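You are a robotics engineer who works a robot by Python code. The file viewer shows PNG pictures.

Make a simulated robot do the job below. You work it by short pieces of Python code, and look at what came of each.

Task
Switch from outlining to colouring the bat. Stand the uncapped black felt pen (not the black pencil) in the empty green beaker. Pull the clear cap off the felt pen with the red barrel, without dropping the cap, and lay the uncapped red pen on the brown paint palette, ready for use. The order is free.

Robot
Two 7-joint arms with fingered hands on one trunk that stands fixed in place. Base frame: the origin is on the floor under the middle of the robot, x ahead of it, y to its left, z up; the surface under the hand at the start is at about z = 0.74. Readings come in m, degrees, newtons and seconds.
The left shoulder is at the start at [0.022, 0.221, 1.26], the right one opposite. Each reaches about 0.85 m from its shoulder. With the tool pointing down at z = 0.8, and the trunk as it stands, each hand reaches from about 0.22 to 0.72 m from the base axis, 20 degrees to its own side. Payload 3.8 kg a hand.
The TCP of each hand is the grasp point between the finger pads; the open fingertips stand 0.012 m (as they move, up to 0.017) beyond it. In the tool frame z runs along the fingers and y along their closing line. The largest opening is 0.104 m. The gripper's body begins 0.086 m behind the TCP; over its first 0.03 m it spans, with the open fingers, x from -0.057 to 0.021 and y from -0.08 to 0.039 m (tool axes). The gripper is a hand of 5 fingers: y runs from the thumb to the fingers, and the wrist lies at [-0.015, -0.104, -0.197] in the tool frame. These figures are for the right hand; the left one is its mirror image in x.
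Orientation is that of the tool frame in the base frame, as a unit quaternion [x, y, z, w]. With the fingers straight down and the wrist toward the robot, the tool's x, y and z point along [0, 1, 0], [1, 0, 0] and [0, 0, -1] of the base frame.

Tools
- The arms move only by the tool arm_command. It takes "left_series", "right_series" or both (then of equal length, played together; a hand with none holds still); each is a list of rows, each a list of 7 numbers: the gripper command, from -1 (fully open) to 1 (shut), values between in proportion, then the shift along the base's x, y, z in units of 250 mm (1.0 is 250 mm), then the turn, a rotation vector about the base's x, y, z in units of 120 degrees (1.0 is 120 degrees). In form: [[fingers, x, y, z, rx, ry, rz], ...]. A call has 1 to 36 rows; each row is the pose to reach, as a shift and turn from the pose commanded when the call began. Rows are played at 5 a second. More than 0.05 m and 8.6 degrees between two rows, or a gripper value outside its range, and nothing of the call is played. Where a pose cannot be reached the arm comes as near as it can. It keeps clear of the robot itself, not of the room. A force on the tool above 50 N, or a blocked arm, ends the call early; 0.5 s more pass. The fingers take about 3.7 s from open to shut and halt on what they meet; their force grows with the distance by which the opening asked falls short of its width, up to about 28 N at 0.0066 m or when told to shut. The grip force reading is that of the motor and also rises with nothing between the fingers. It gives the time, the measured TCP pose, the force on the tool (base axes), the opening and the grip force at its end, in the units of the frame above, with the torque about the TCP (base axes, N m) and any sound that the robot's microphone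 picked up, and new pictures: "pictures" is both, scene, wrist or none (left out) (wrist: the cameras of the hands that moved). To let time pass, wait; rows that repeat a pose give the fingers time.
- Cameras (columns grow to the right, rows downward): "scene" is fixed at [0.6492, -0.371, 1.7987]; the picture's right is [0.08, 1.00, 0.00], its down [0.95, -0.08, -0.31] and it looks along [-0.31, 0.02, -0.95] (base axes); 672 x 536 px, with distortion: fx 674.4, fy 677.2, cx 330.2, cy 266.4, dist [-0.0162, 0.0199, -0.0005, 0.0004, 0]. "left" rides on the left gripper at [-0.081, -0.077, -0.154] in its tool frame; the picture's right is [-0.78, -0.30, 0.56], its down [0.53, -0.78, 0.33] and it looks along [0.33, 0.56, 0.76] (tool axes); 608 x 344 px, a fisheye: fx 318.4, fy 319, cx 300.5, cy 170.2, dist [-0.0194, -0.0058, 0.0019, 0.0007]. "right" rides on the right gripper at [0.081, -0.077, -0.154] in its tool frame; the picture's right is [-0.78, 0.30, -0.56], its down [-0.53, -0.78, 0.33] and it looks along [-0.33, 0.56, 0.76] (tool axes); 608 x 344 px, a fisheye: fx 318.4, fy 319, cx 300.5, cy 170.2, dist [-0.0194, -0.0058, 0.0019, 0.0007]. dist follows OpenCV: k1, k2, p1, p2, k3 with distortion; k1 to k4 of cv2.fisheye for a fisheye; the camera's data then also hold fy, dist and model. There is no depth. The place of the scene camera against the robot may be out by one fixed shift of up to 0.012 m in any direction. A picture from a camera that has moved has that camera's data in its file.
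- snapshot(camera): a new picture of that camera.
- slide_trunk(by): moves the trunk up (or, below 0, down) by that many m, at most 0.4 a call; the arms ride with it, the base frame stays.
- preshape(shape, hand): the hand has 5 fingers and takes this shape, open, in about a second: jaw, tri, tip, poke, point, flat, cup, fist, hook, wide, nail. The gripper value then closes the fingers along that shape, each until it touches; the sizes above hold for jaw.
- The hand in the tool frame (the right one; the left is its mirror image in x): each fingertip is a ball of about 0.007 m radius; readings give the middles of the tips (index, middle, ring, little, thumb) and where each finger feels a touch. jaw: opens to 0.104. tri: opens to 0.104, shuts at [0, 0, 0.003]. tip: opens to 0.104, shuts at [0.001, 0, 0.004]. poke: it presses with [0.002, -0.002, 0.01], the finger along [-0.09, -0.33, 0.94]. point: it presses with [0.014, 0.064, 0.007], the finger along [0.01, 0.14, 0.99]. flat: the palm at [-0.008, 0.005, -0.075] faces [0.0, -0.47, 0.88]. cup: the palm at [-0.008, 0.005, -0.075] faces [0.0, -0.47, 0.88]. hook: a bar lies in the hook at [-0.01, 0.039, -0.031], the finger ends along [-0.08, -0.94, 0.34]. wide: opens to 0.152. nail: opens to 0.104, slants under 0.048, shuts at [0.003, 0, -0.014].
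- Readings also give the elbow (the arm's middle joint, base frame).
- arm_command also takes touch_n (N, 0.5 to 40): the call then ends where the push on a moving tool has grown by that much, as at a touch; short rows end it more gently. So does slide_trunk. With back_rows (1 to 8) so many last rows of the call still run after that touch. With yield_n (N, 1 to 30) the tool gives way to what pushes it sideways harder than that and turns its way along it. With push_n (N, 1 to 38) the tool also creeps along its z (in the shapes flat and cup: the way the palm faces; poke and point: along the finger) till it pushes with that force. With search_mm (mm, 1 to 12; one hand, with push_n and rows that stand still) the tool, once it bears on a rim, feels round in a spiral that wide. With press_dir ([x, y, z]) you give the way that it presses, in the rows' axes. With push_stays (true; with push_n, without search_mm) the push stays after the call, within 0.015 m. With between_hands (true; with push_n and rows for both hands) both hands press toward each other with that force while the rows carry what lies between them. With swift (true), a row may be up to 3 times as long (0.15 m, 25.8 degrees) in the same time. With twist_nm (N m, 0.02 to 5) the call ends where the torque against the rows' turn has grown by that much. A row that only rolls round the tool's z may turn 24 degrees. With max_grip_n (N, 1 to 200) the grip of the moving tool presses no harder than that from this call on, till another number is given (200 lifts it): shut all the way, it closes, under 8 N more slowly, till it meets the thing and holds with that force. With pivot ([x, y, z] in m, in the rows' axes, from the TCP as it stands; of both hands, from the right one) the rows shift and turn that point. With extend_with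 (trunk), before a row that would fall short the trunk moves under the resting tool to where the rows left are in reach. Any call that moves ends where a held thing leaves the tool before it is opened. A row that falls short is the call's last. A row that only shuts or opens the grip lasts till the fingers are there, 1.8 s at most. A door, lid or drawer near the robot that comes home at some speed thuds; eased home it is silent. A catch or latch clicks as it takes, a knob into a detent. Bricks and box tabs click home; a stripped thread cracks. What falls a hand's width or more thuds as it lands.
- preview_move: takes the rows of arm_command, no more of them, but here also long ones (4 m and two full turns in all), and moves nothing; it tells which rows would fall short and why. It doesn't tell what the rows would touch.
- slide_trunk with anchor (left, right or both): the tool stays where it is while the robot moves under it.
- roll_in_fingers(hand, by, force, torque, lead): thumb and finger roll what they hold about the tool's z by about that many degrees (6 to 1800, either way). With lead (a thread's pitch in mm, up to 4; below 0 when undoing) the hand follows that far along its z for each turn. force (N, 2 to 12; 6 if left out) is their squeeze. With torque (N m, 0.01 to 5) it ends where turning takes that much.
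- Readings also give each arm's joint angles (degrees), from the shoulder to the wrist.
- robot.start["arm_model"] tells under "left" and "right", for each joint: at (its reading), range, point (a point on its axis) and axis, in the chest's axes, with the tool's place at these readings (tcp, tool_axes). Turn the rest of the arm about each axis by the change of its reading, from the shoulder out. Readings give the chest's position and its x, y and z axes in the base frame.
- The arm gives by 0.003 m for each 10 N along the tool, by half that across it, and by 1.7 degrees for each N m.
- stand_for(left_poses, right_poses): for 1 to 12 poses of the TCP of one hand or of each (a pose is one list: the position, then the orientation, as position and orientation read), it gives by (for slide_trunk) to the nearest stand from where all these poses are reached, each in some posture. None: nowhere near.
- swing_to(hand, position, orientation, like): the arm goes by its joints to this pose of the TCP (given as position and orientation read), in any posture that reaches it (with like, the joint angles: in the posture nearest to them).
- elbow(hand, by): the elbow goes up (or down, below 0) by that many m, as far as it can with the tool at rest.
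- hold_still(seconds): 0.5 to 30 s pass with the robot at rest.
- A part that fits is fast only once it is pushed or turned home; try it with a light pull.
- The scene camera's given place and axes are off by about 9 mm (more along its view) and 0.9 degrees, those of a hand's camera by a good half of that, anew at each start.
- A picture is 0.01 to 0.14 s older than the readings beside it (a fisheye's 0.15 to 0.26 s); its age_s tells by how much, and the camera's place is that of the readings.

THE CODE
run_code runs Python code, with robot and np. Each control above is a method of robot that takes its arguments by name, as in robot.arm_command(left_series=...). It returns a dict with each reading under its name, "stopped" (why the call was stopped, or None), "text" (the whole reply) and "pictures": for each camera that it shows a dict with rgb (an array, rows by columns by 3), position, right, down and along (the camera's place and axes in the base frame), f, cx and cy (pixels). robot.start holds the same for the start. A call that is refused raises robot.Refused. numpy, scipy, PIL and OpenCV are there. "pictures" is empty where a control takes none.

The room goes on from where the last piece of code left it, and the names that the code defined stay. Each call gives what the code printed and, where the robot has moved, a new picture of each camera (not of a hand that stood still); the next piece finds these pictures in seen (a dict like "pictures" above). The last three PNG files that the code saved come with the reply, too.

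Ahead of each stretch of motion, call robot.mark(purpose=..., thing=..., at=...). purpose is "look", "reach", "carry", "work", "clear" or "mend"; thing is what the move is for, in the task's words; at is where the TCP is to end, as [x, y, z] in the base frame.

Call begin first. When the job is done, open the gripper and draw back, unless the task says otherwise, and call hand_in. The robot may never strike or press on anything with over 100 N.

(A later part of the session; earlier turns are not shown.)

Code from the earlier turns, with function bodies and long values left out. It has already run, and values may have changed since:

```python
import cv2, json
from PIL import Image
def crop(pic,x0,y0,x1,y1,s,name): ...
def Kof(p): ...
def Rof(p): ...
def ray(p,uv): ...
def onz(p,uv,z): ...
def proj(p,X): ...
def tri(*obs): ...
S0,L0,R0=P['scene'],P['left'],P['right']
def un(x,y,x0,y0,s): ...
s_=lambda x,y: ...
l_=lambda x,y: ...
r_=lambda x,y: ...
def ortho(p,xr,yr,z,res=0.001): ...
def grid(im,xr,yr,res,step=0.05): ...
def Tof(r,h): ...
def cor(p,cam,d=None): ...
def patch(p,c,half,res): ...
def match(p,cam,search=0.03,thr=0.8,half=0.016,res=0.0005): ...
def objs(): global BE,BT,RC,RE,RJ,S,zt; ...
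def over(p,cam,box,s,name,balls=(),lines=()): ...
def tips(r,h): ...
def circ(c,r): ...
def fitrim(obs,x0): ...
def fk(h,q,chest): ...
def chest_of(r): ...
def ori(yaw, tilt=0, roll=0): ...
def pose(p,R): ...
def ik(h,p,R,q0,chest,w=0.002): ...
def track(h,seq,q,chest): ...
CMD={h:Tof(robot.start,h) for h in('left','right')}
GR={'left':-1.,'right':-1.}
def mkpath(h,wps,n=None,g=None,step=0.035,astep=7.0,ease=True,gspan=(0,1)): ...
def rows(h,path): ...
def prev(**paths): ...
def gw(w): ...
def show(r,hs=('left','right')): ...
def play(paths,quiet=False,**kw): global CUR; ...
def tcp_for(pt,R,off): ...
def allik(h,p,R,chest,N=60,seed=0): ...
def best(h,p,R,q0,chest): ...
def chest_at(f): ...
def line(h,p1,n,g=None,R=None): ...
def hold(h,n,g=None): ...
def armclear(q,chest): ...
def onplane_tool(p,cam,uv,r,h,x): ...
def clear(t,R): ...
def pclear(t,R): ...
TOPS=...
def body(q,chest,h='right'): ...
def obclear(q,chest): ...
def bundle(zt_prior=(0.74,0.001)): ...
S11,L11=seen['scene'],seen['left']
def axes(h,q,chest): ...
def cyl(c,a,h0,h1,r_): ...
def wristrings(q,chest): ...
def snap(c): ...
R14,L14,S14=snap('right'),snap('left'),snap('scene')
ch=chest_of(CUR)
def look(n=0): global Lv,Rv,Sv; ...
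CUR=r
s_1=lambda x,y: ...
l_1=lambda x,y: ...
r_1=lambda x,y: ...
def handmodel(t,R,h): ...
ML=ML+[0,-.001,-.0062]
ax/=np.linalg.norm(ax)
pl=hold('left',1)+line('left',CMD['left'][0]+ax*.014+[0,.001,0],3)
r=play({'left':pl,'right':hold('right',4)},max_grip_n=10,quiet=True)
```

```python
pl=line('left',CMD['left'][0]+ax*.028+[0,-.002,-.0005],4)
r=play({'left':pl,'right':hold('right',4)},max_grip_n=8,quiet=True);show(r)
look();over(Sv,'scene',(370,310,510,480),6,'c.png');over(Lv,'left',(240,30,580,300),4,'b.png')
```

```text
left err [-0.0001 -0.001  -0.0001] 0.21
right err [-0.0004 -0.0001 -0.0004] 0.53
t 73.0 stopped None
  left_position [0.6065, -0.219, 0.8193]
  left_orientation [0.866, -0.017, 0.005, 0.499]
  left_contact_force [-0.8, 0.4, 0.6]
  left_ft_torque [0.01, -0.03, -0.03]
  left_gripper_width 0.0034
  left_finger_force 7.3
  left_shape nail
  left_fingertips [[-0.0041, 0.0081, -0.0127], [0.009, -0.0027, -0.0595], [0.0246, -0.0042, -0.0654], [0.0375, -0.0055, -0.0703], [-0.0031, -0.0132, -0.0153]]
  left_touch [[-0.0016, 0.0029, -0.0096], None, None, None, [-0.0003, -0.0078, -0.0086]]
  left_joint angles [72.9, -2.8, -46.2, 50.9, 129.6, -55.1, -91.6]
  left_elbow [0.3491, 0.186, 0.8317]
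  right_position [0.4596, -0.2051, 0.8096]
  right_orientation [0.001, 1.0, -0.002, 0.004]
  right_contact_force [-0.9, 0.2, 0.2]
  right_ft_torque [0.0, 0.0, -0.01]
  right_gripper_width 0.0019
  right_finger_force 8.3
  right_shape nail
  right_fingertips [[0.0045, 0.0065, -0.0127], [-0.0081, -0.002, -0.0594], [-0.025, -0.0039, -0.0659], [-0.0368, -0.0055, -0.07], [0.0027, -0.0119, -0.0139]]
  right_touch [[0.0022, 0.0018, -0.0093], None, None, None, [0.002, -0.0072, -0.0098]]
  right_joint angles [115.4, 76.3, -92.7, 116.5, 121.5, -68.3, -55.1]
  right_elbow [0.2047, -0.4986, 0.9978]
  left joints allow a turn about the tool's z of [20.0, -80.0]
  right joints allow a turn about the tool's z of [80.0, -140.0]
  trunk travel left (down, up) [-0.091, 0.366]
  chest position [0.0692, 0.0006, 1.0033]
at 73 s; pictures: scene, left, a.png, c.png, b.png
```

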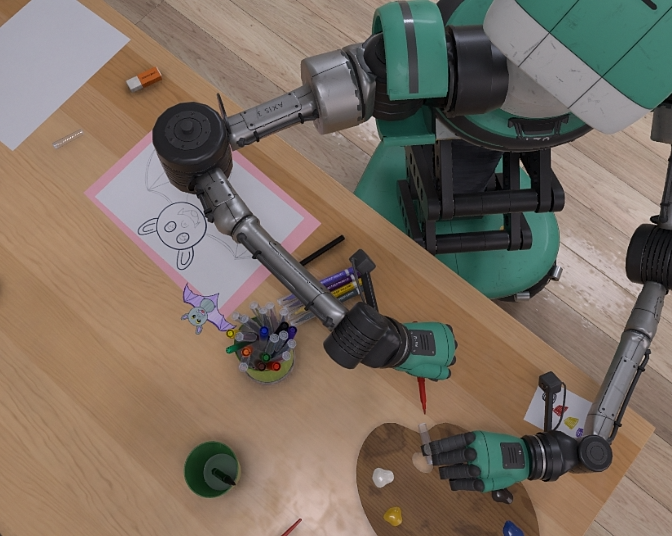

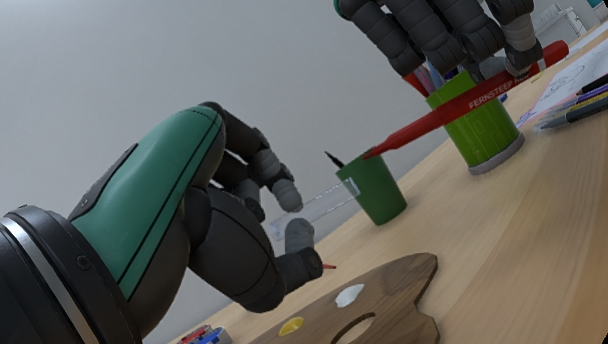

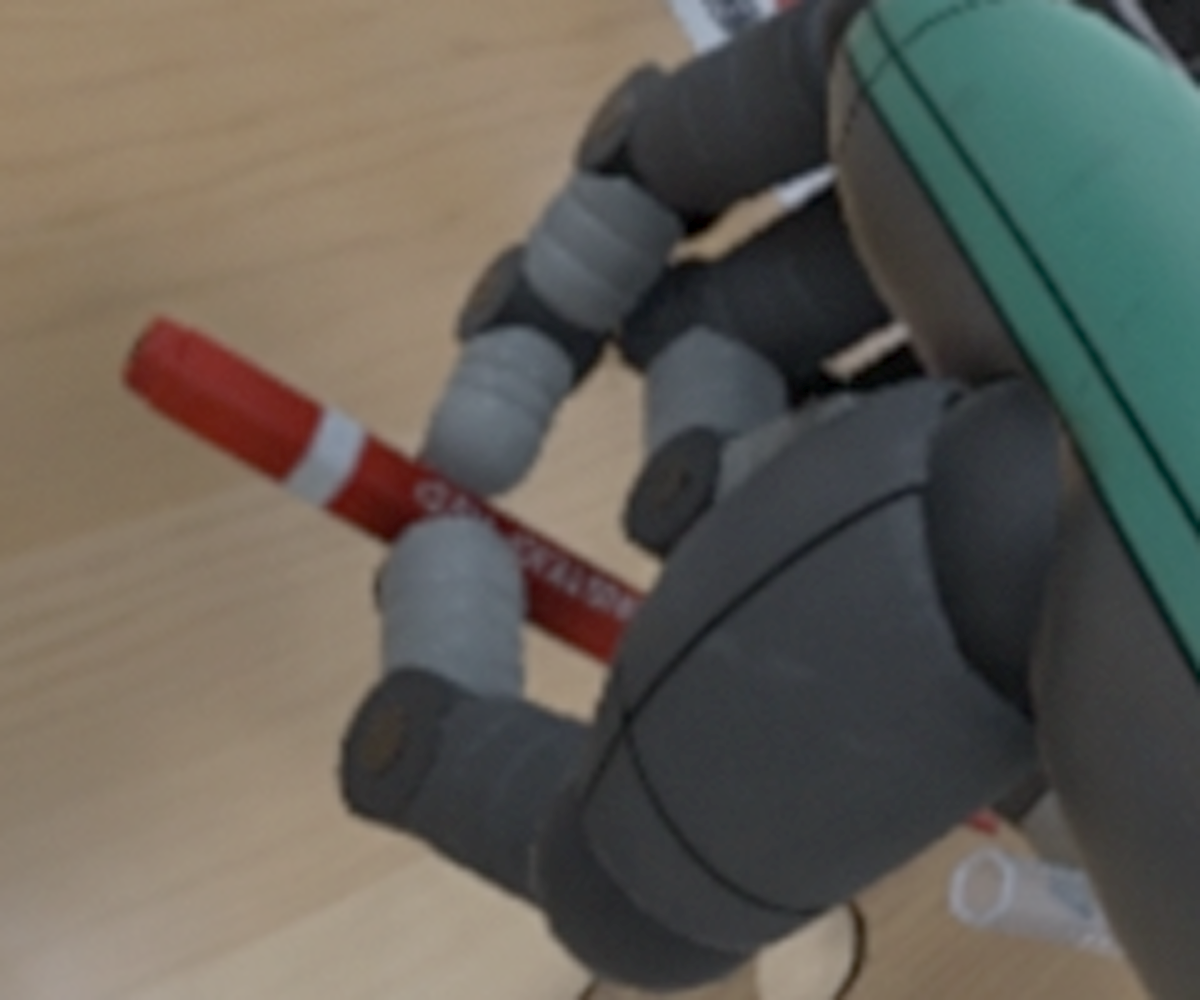

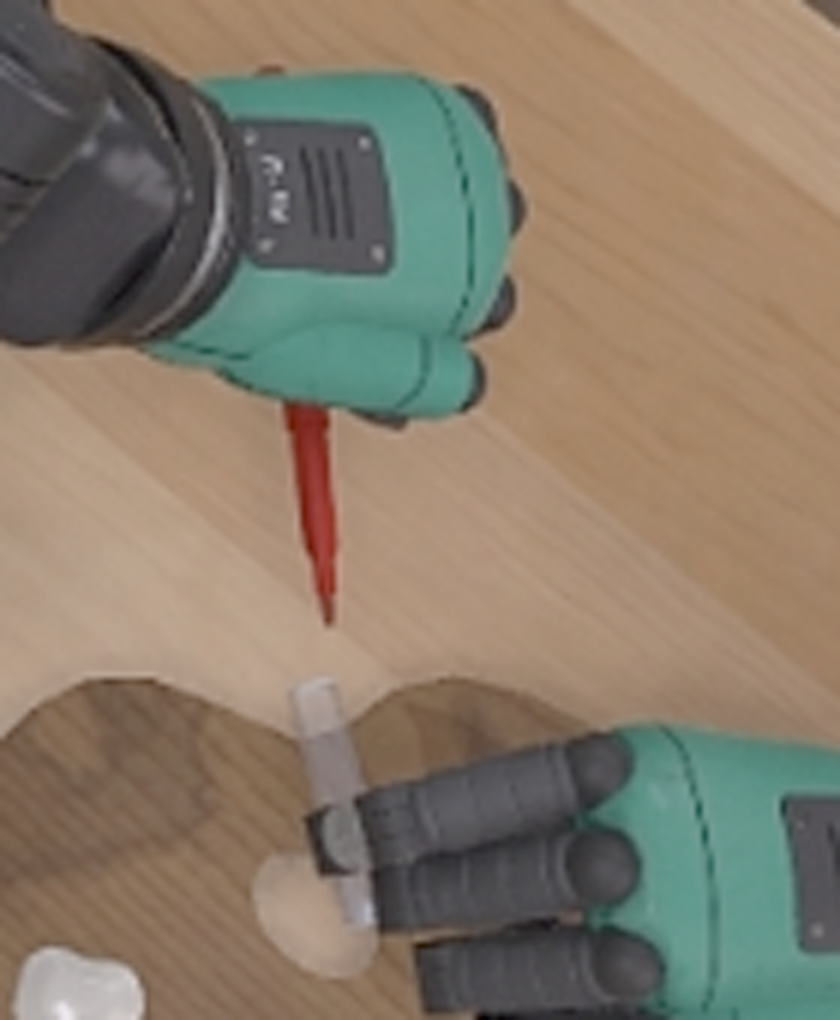

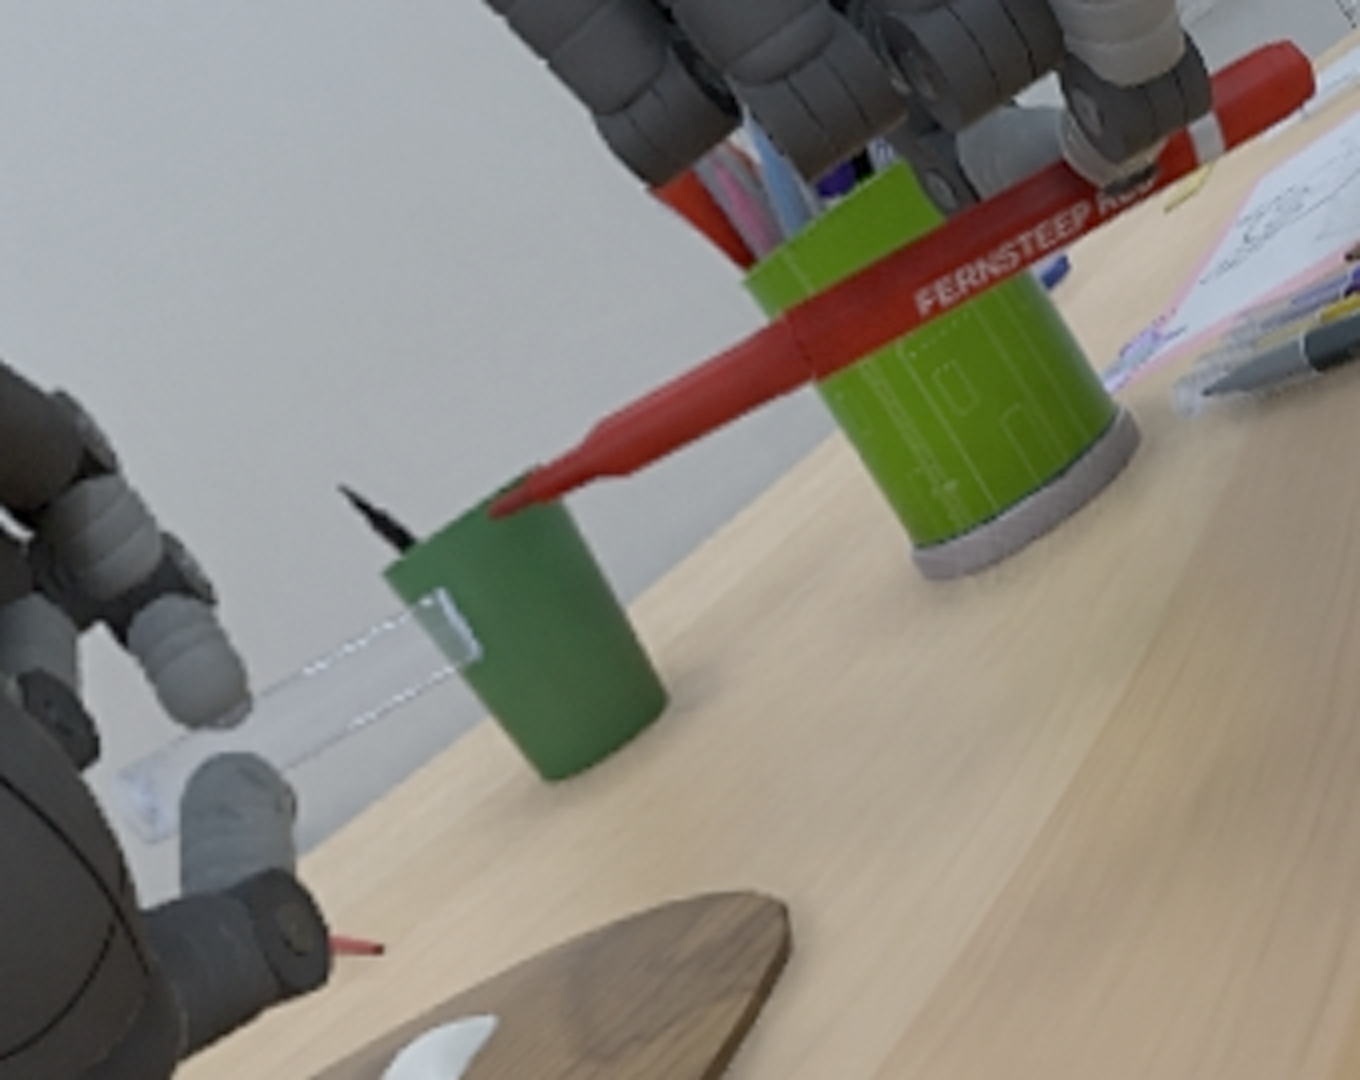

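```python
s_1=lambda x,y:(cor(Sv,'scene'),un(x,y,370,310,6));l_1=lambda x,y:(cor(Lv,'left'),un(x,y,240,30,4))
Cm,e=tri(s_1(312,680),l_1(462,622),r_1(980,888));print(Cm,e)
Cend,e=tri(s_1(368,928),l_1(130,808));print(Cend,e,np.linalg.norm(Cend-Cm))
Pt,e=tri(s_1(329,624),l_1(490,513),r_1(998,826));print(Pt,e)
Pb,e=tri(l_1(1305,62),r_1(141,343));print(Pb,e,np.linalg.norm(Pt-Pb))
tl_,Rl_=Tof(CUR,'left');tr_,Rr_=Tof(CUR,'right')
CapT=np.array([Rl_.T@(Cm-tl_),Rl_.T@(Cend-tl_)]);PenT=np.array([Rr_.T@(Pb-tr_),Rr_.T@(Pt-tr_)]);print(CapT,PenT)
dc=CapT[1]-CapT[0];dp=PenT[1]-PenT[0]
tiltL=np.degrees(np.arctan(-dc[2]/dc[0]));tiltR=np.degrees(np.arctan(-dp[2]/dp[0]));print(tiltL,tiltR)
RLd=ori(-85,tiltL,2);RRd=ori(82,tiltR+1)
print(RLd@dc,RRd@dp)
Ld=np.array([.495,-.105,.7455])-RLd@CapT.mean(0)
Rd=np.array([.665,-.168,.7495])-RRd@PenT.mean(0);print(Ld,Rd,Rd+PenT@RRd.T)
N=20
pl=mkpath('left',[([.60,-.14,.825],ori(-90,2,48)),([.54,-.065,.80],ori(-88,5,22)),(Ld+[0,0,.012],RLd)],n=N)
pr=hold('right',5)+mkpath('right',[([.57,-.20,.805],ori(87,-1)),(Rd+[0,0,.016],RRd)],n=N-5)
prev(left=pl+[(1,Ld,RLd)],right=pr+[(1,Rd,RRd)])
q=np.array(CUR['right_joint angles']);ql=np.array(CUR['left_joint angles'])
OB=np.vstack([np.linspace(p_-[0,0,.006],[.44+.4*(p_[0]-.44),-.425+.4*(p_[1]+.425),.76],8) for p_ in TOPS])
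for a,b in zip(pl+[(1,Ld,RLd)],pr+[(1,Rd,RRd)]):
    ql,e1=ik('left',a[1],a[2],ql,ch);q,e2=ik('right',b[1],b[2],q,ch)
    Bl=body(ql,ch,'left')+[(a[1]+a[2]@c,.006,'cap') for c in CapT];Br=body(q,ch)+[(b[1]+b[2]@c,.005,'pen') for c in np.linspace(*PenT,8)]
    print(ql.round(),q.round(),round(e1+e2,3),min((round(float(np.linalg.norm(u[0]-v[0])-u[1]-v[1]),3),u[2],v[2]) for u in Bl for v in Br),obclear(q,ch))
xr=(0.40,0.85);yr=(-0.40,0.05)
Image.fromarray(np.hstack([grid(ortho(cor(p,c),xr,yr,.744,.0007),xr,yr,.0007,.05) for p,c in((S14,'scene'),(L11,'left'))])).save('c.png')
```

```text
[ 0.5665 -0.2138  0.8211] [0.0009 0.0011 0.0009]
[ 0.6229 -0.2096  0.8241] [0.0016 0.0016] 0.056615891188613
[ 0.5546 -0.2092  0.8312] [0.0014 0.0014 0.0013]
[ 0.4195 -0.2035  0.8158] [0.0003 0.0003] 0.13610975106585677
[[-0.0401  0.0003 -0.0051]
 [ 0.0162 -0.0011 -0.0107]] [[ 0.04    0.0014 -0.0065]
 [-0.0952 -0.004  -0.0208]]
5.7257381448351214 -6.023259903326876
[ 0.0563  0.0063 -0.    ] [ 0.1339 -0.0243  0.0024]
[ 0.5061 -0.1048  0.7365] [ 0.6368 -0.1627  0.7383] [[ 0.5981 -0.1558  0.7483]
 [ 0.7319 -0.1802  0.7507]]
every row is in reach
left fingertips at the last pose, as now bent (base frame): [[0.504, -0.113, 0.751], [0.52, -0.1, 0.795], [0.537, -0.096, 0.799], [0.549, -0.093, 0.803], [0.503, -0.091, 0.752]]
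right fingertips at the last pose, as now bent (base frame): [[0.634, -0.155, 0.751], [0.65, -0.166, 0.796], [0.666, -0.17, 0.801], [0.678, -0.174, 0.805], [0.634, -0.174, 0.752]]
[ 73.  -3. -46.  51. 129. -55. -91.] [115.  76. -93. 116. 122. -69. -55.] 0.0 (0.004, 'cap', 'pen') (0.08, 'fore')
[ 73.  -1. -46.  53. 128. -55. -89.] [115.  76. -93. 116. 122. -69. -55.] 0.0 (0.004, 'cap', 'pen') (0.08, 'fore')
[ 73.   1. -47.  56. 127. -55. -86.] [115.  76. -93. 116. 122. -69. -55.] 0.0 (0.011, 'cap', 'pen') (0.08, 'fore')
[ 73.   5. -48.  60. 126. -55. -82.] [115.  76. -92. 116. 122. -69. -55.] 0.0 (0.025, 'cap', 'pen') (0.08, 'fore')
[ 74.   9. -49.  64. 124. -55. -77.] [115.  76. -92. 116. 122. -69. -55.] 0.0 (0.039, 'tips', 'pen') (0.08, 'fore')
[ 75.  12. -50.  68. 122. -55. -72.] [115.  76. -92. 115. 122. -69. -56.] 0.0 (0.05, 'tips', 'pen') (0.08, 'fore')
[ 76.  16. -52.  71. 120. -55. -67.] [114.  74. -92. 114. 122. -69. -56.] 0.0 (0.059, 'tips', 'pen') (0.079, 'fore')
[ 77.  19. -53.  76. 118. -55. -63.] [114.  72. -92. 110. 122. -69. -56.] 0.0 (0.052, 'idxPIP', 'palm') (0.077, 'fore')
[ 78.  23. -55.  80. 116. -56. -58.] [114.  69. -92. 106. 122. -70. -57.] 0.0 (0.047, 'idxPIP', 'palm') (0.076, 'fore')
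[ 79.  26. -57.  84. 114. -56. -54.] [114.  66. -92. 102. 123. -70. -58.] 0.0 (0.051, 'idxPIP', 'palm') (0.075, 'fore')
[ 80.  28. -59.  87. 111. -57. -49.] [113.  63. -92.  98. 123. -70. -59.] 0.0 (0.043, 'idxPIP', 'idxPIP') (0.074, 'fore')
[ 81.  30. -60.  90. 109. -57. -45.] [113.  61. -92.  93. 123. -71. -60.] 0.0 (0.04, 'idxPIP', 'idxPIP') (0.072, 'fore')
[ 83.  30. -63.  92. 106. -58. -41.] [112.  57. -91.  89. 123. -71. -60.] 0.0 (0.043, 'idxPIP', 'idxPIP') (0.071, 'fore')
[ 85.  30. -65.  93. 103. -59. -37.] [112.  54. -91.  84. 124. -72. -61.] 0.0 (0.05, 'idxPIP', 'idxPIP') (0.068, 'fore')
[ 86.  29. -67.  94. 100. -59. -32.] [111.  51. -91.  80. 124. -72. -61.] 0.0 (0.047, 'litPIP', 'idxPIP') (0.063, 'fore')
[ 88.  27. -70.  94.  96. -60. -28.] [110.  48. -91.  76. 124. -71. -61.] 0.0 (0.042, 'litPIP', 'idxPIP') (0.056, 'elbow')
[ 89.  25. -72.  93.  93. -61. -24.] [108.  45. -91.  72. 124. -71. -61.] 0.0 (0.043, 'litM', 'idxPIP') (0.048, 'elbow')
[ 90.  23. -74.  92.  92. -62. -21.] [107.  42. -91.  69. 124. -71. -62.] 0.0 (0.045, 'palm', 'palm') (0.041, 'elbow')
[ 91.  21. -75.  91.  90. -62. -20.] [107.  41. -91.  67. 124. -70. -62.] 0.0 (0.047, 'litPIP', 'pen') (0.037, 'elbow')
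[ 91.  21. -75.  91.  90. -62. -20.] [106.  40. -91.  66. 124. -70. -62.] 0.0 (0.046, 'litPIP', 'pen') (0.036, 'elbow')
[ 90.  21. -76.  91.  90. -61. -20.] [105.  40. -91.  66. 123. -69. -63.] 0.0 (0.048, 'litPIP', 'pen') (0.03, 'elbow')
at 73 s; pictures: scene, c.png
```

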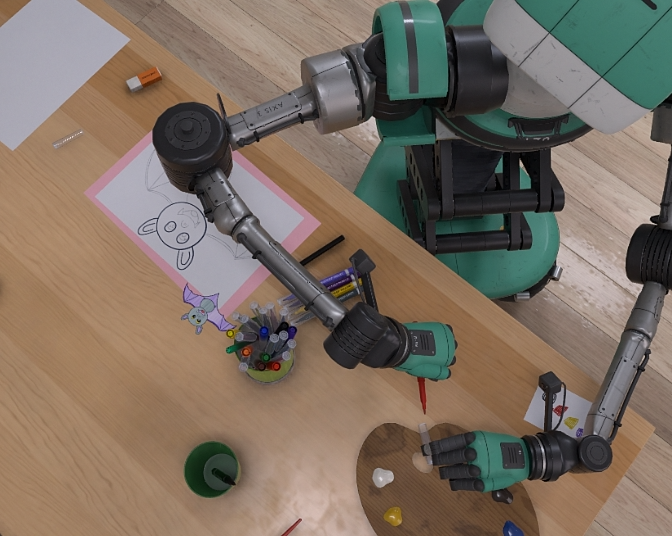

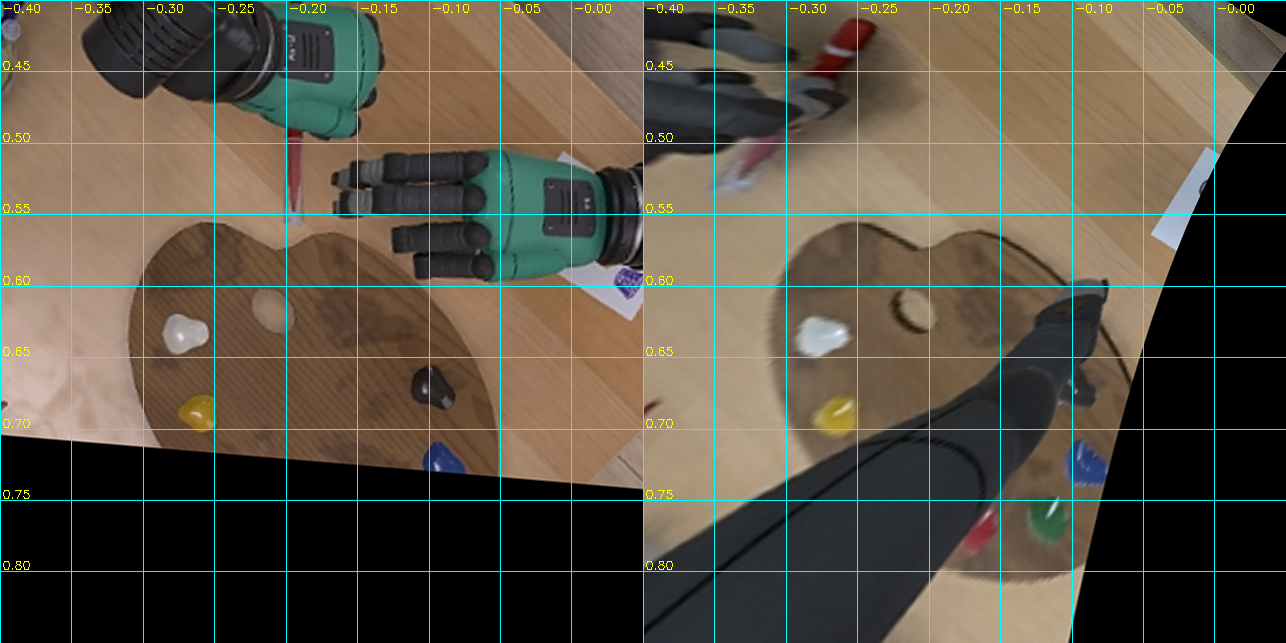

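```python
RRd=ori(82,-3.5);Rd=np.array([.660,-.167,.7505])-RRd@PenT.mean(0);print(Rd,Rd+PenT@RRd.T)
robot.mark(purpose='carry',thing='clear cap of the red felt pen',at=[float(v) for v in Ld])
pl=mkpath('left',[([.606,-.14,.825],ori(-90,2,48)),([.545,-.065,.80],ori(-88,5,22)),(Ld+[0,0,.014],RLd)],n=N)
pr=hold('right',5)+mkpath('right',[([.57,-.20,.805],ori(87,-1)),(Rd+[0,0,.024],RRd)],n=N-5)
r=play({'left':pl,'right':pr},quiet=True);show(r)
print(obclear(CUR['right_joint angles'],chest_of(CUR)))
Rv,Lv,Sv=snap('right'),snap('left'),snap('scene')
tl_,Rl_=Tof(CUR,'left');tr_,Rr_=Tof(CUR,'right')
LN=[np.linspace(*(tl_+CapT@Rl_.T),8),np.linspace(*(tr_+PenT@Rr_.T),12)]
over(Rv,'right',(100,0,500,330),3,'a.png',[],LN);over(Lv,'left',(200,90,440,320),5,'b.png',[],LN)
```

```text
[ 0.6321 -0.1618  0.7385] [[ 0.5931 -0.1548  0.7475]
 [ 0.7269 -0.1792  0.7535]]
left err [0.0011 0.001  0.001 ] 0.34
right err [0.0011 0.0012 0.0011] 0.52
t 77.3 stopped None
  left_position [0.5072, -0.1038, 0.7515]
  left_orientation [0.998, 0.04, -0.048, 0.019]
  left_contact_force [-0.3, 0.1, 0.6]
  left_ft_torque [-0.04, 0.01, 0.0]
  left_gripper_width 0.0036
  left_finger_force 8.0
  left_shape nail
  left_fingertips [[-0.0041, 0.0081, -0.0127], [0.009, -0.0027, -0.0595], [0.0246, -0.0042, -0.0654], [0.0375, -0.0055, -0.0703], [-0.002, -0.0122, -0.015]]
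  left_touch [[-0.0012, 0.003, -0.0078], None, None, None, [-0.0019, -0.0086, -0.0098]]
  left_joint angles [96.1, 21.6, -81.0, 91.0, 95.2, -58.6, -20.0]
  left_elbow [0.3804, 0.2999, 0.9255]
  right_position [0.6332, -0.1606, 0.7636]
  right_orientation [0.07, 0.997, 0.003, -0.026]
  right_contact_force [0.1, -0.5, -0.2]
  right_ft_torque [-0.01, 0.02, 0.01]
  right_gripper_width 0.0018
  right_finger_force 7.3
  right_shape nail
  right_fingertips [[0.0045, 0.0065, -0.0127], [-0.0081, -0.002, -0.0594], [-0.025, -0.0039, -0.0659], [-0.0368, -0.0055, -0.07], [0.0027, -0.0119, -0.0139]]
  right_touch [[0.0029, 0.0017, -0.0093], None, None, None, [0.0011, -0.0066, -0.0088]]
  right_joint angles [109.7, 42.7, -94.8, 71.0, 125.1, -67.2, -61.0]
  right_elbow [0.3435, -0.3969, 0.9859]
  left joints allow a turn about the tool's z of [90.0, -180.0]
  right joints allow a turn about the tool's z of [210.0, -50.0]
  trunk travel left (down, up) [-0.091, 0.366]
  chest position [0.0692, 0.0007, 1.0029]
(0.047, 'elbow')
at 77 s; pictures: scene, right, left, a.png, b.png
```

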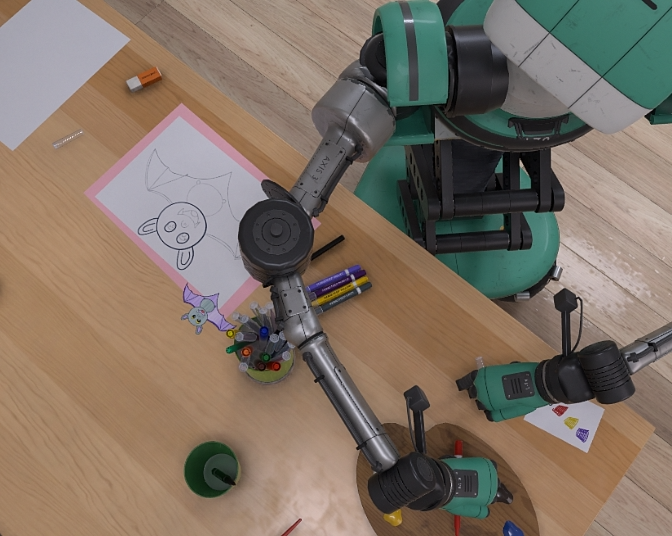

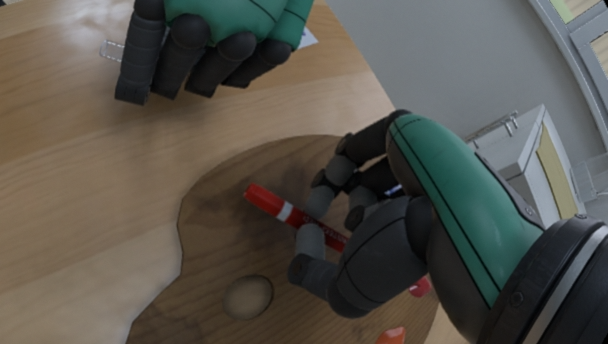

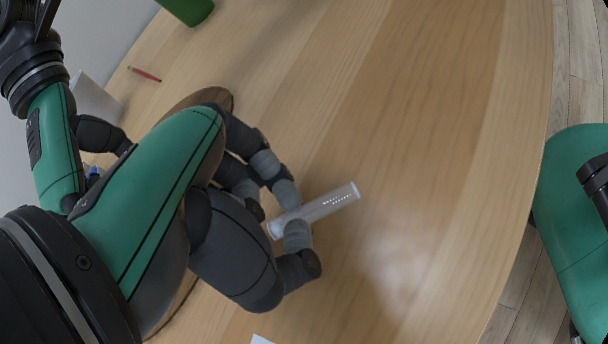

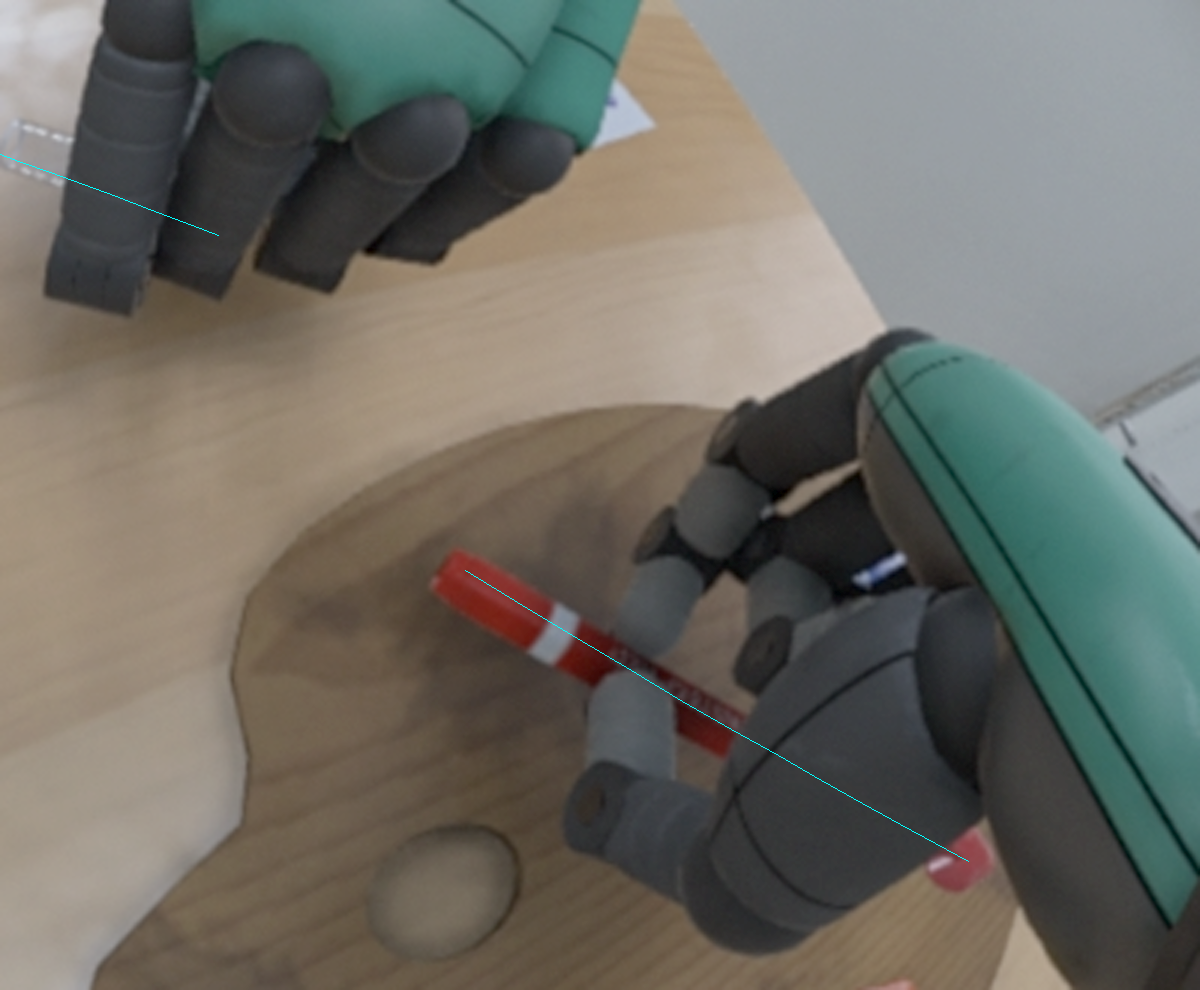

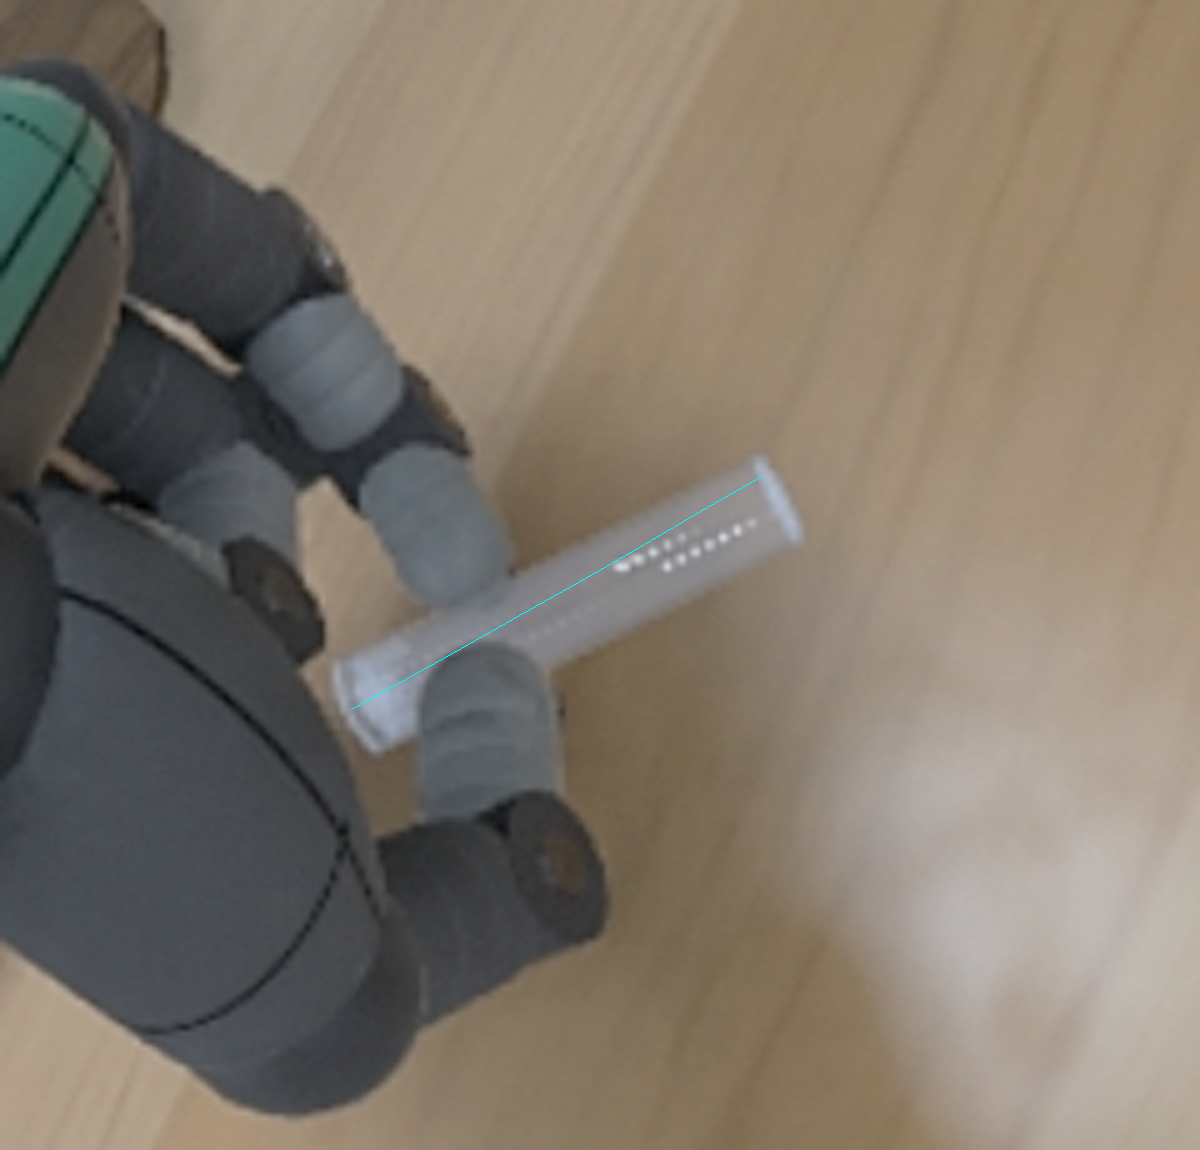

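```python
pl=[(1.,Ld+[0,0,dz],RLd) for dz in(.009,.005,.003,.0015,0,-.001,-.002,-.003)]
r=play({'left':pl},touch_n=2.0)
Lv=snap('left');over(Lv,'left',(200,90,440,320),5,'b.png')
```

```text
left resync [0.001  0.0003 0.0021] 0.34242029827968967
t 79.5 stopped stopped in row 8 (left hand): the force on the tool changed by as much as was asked; the commanded pose now lies on the row's line, as far along as the tool got
  left_position [0.5071, -0.1045, 0.7356]
  left_orientation [0.998, 0.04, -0.048, 0.019]
  left_contact_force [0.1, 0.7, 1.5]
  left_ft_torque [0.0, 0.03, 0.0]
  left_gripper_width 0.0039
  left_finger_force 7.6
  left_shape nail
  left_fingertips [[-0.0041, 0.0081, -0.0127], [0.009, -0.0027, -0.0595], [0.0246, -0.0042, -0.0654], [0.0375, -0.0055, -0.0703], [-0.002, -0.0122, -0.015]]
  left_touch [[-0.0012, 0.0029, -0.0094], None, None, None, [-0.0013, -0.0086, -0.0096]]
  left_joint angles [94.6, 21.5, -81.5, 90.5, 94.2, -57.6, -20.8]
  left_elbow [0.3812, 0.3029, 0.9165]
  left joints allow a turn about the tool's z of [90.0, -180.0]
  trunk travel left (down, up) [-0.09, 0.366]
  chest position [0.069, 0.0008, 1.0029]
  stopped in row 8 (left hand) the force on the tool changed by as much as was asked; the commanded pose now lies on the row's line, as far along as the tool got
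at 80 s; pictures: scene, left, b.png
```

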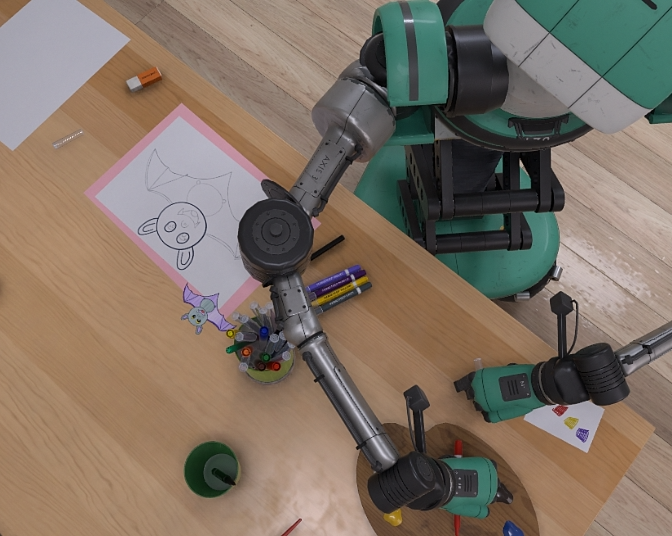

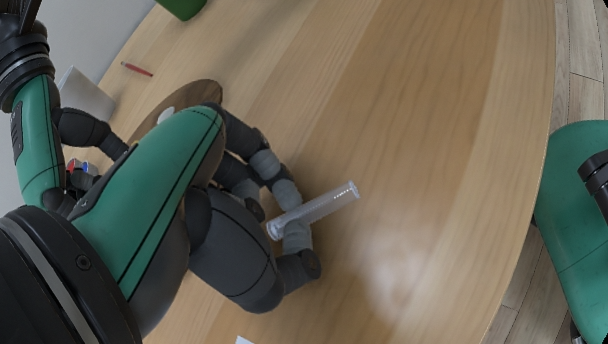

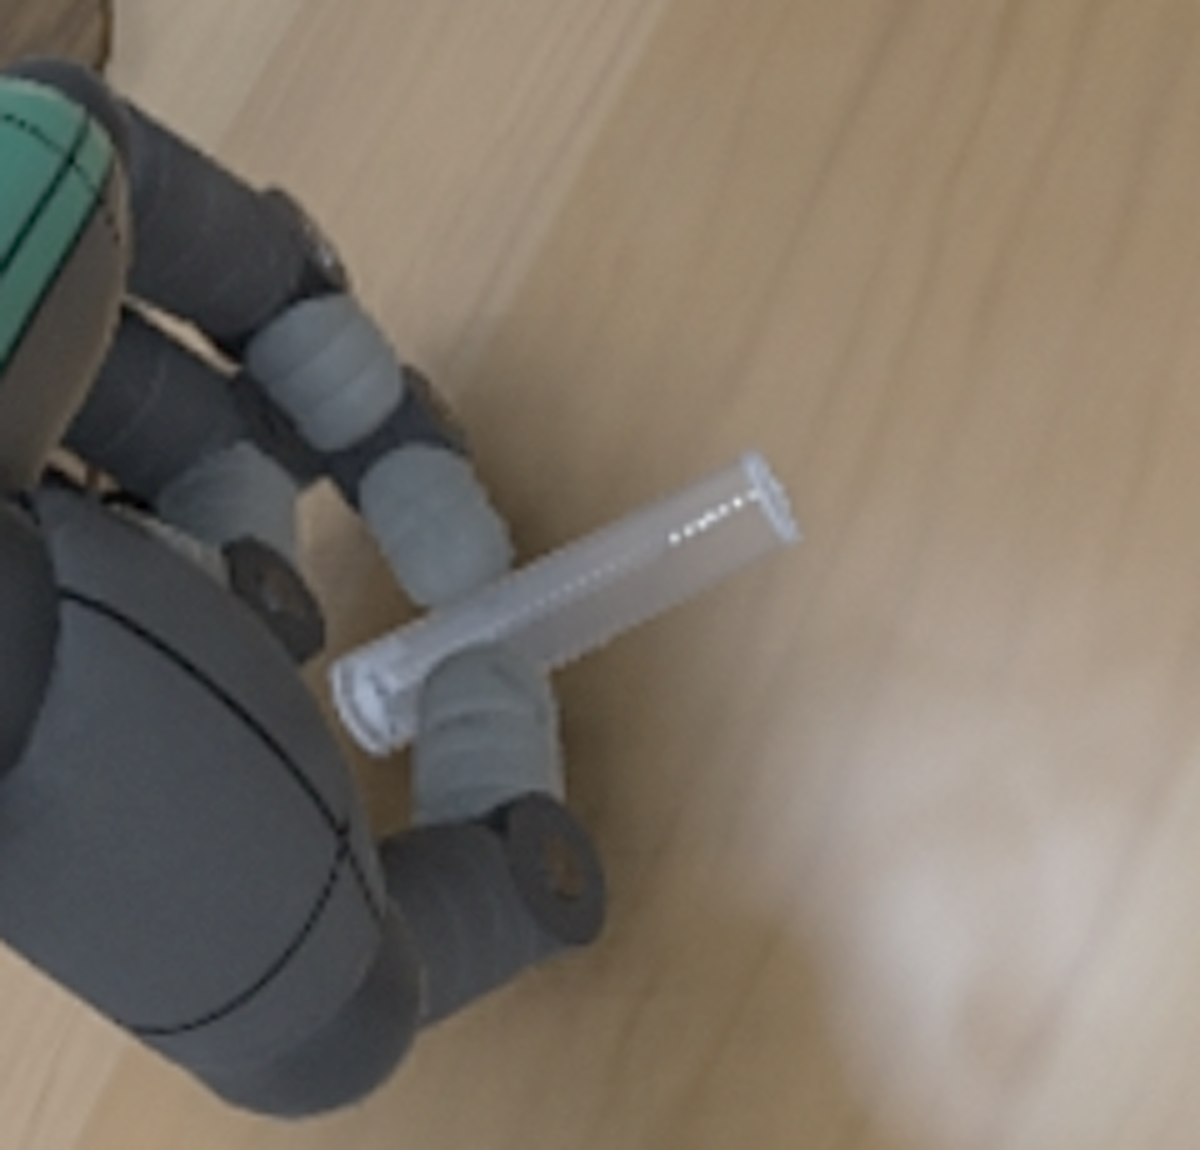

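```python
p0,R0l=CMD['left'];Lend=np.array([.49,.03,.89])
robot.mark(purpose='clear',thing='clear cap of the red felt pen',at=[float(v) for v in Lend])
pl=hold('left',1,gw(.024));GR['left']=gw(.024)
pl+=mkpath('left',[(p0+[0,.001,.035],R0l),(Lend,ori(-75,0,15))],step=.026,g=gw(.06),gspan=(.4,1))
r=play({'left':pl})
assert not r['stopped']
robot.mark(purpose='carry',thing='uncapped red felt pen',at=[float(v) for v in Rd])
pr=[(1.,Rd+[0,0,dz],RRd) for dz in(.017,.011,.007,.005,.0035,.002,.001,0,-.001,-.002)]
r=play({'right':pr},touch_n=2.0)
print(obclear(CUR['right_joint angles'],chest_of(CUR)))
```

```text
left err [-0.0013 -0.0009  0.0008] 0.25
t 83.2 stopped None
  left_position [0.4887, 0.0291, 0.8908]
  left_orientation [0.983, 0.13, 0.015, 0.13]
  left_contact_force [-0.2, -0.4, -0.4]
  left_ft_torque [-0.01, 0.0, -0.01]
  left_gripper_width 0.0595
  left_finger_force 0.1
  left_shape nail
  left_fingertips [[-0.0003, 0.0366, -0.0051], [0.0093, -0.0033, -0.0473], [0.0252, -0.0065, -0.0558], [0.0357, -0.0081, -0.0622], [0.0004, -0.0383, -0.0059]]
  left_joint angles [97.5, 55.2, -64.8, 119.4, 102.8, -55.7, -14.0]
  left_elbow [0.2905, 0.4471, 0.9633]
  left joints allow a turn about the tool's z of [170.0, -170.0]
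  trunk travel left (down, up) [-0.09, 0.366]
  chest position [0.0691, 0.0007, 1.0032]
right resync [-0.0003  0.0015  0.0041] 0.5269992429312413
t 86.1 stopped stopped in row 10 (right hand): the force on the tool changed by as much as was asked; the commanded pose now lies on the row's line, as far along as the tool got
  right_position [0.6318, -0.1603, 0.7406]
  right_orientation [0.069, 0.997, 0.003, -0.026]
  right_contact_force [-0.4, 0.1, 1.9]
  right_ft_torque [-0.02, 0.0, 0.01]
  right_gripper_width 0.0019
  right_finger_force 7.9
  right_shape nail
  right_fingertips [[0.0045, 0.0065, -0.0127], [-0.0081, -0.002, -0.0594], [-0.025, -0.0039, -0.0659], [-0.0368, -0.0055, -0.07], [0.0027, -0.0119, -0.0139]]
  right_touch [[0.0024, 0.0019, -0.0083], None, None, None, [0.0026, -0.0072, -0.0084]]
  right_joint angles [107.0, 42.3, -94.5, 70.4, 124.4, -65.5, -62.5]
  right_elbow [0.3399, -0.3933, 0.9766]
  right joints allow a turn about the tool's z of [210.0, -50.0]
  trunk travel left (down, up) [-0.091, 0.366]
  chest position [0.0688, 0.0008, 1.0032]
  stopped in row 10 (right hand) the force on the tool changed by as much as was asked; the commanded pose now lies on the row's line, as far along as the tool got
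(0.039, 'elbow')
at 86 s; pictures: scene, right, left
```

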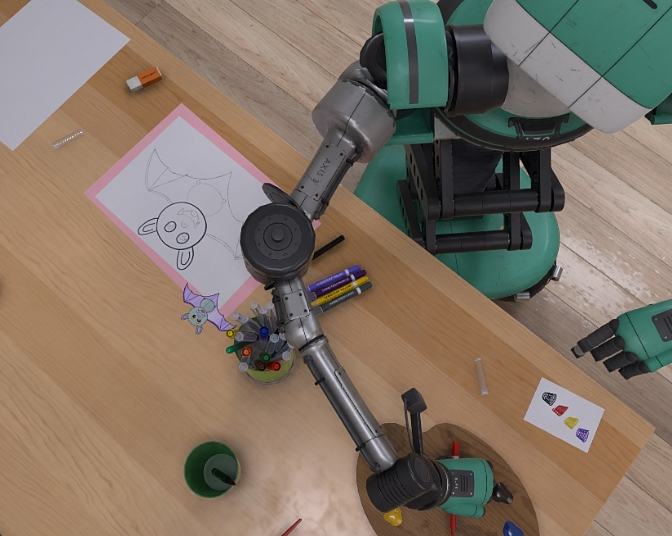

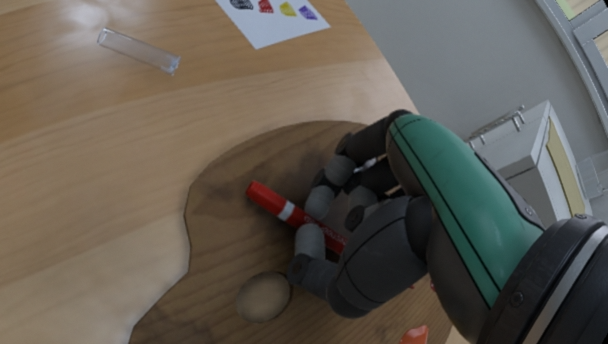

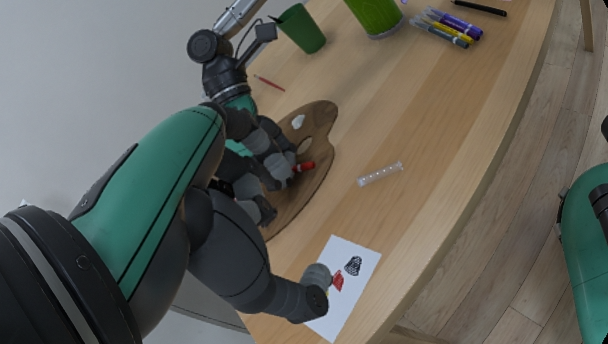

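```python
p0,R0r=CMD['right'];Rend=np.array([.50,-.25,.93])
robot.mark(purpose='clear',thing='uncapped red felt pen',at=[float(v) for v in Rend])
pr=hold('right',1,gw(.022));GR['right']=gw(.022)
pr+=mkpath('right',[(p0+[0,0,.04],R0r),(Rend,ori(60,0))],step=.028,g=gw(.07),gspan=(.35,1))
q=np.array(CUR['right_joint angles']);cl=[]
for g,p_,R_ in pr:
    q,e=ik('right',p_,R_,q,ch);cl.append(obclear(q,ch)[0])
print(cl);assert min(cl)>.03
r=play({'right':pr})
Rv,Lv,Sv=snap('right'),snap('left'),snap('scene')
crop(Sv,0,0,672,536,2,'a.png')
d=np.abs(Sv['rgb'].astype(int)-S0['rgb'].astype(int)).max(2)
Image.fromarray(cv2.resize(np.clip(d*4,0,255).astype(np.uint8),None,fx=1.6,fy=1.6)).save('b.png')
crop(Rv,100,0,500,300,3,'c.png')
```

```text
[0.038, 0.04, 0.045, 0.056, 0.07, 0.084, 0.1, 0.116, 0.129, 0.133, 0.117, 0.108, 0.106]
right err [ 0.0014 -0.0009  0.0001] 0.5
t 90.2 stopped None
  right_position [0.5014, -0.2509, 0.9301]
  right_orientation [0.262, 0.965, 0.002, 0.002]
  right_contact_force [-0.2, -0.6, 0.4]
  right_ft_torque [0.01, 0.01, 0.0]
  right_gripper_width 0.0707
  right_finger_force 0.0
  right_shape nail
  right_fingertips [[-0.0006, 0.0426, 0.0029], [-0.0097, -0.0041, -0.047], [-0.025, -0.007, -0.0545], [-0.0368, -0.0081, -0.0623], [0.0001, -0.043, 0.0015]]
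  right_joint angles [130.8, 78.4, -89.5, 111.0, 117.3, -74.0, -25.0]
  right_elbow [0.1886, -0.5011, 1.0183]
  right joints allow a turn about the tool's z of [200.0, -140.0]
  trunk travel left (down, up) [-0.091, 0.366]
  chest position [0.0692, 0.0008, 1.0027]
at 90 s; pictures: scene, right, a.png, b.png, c.png
```

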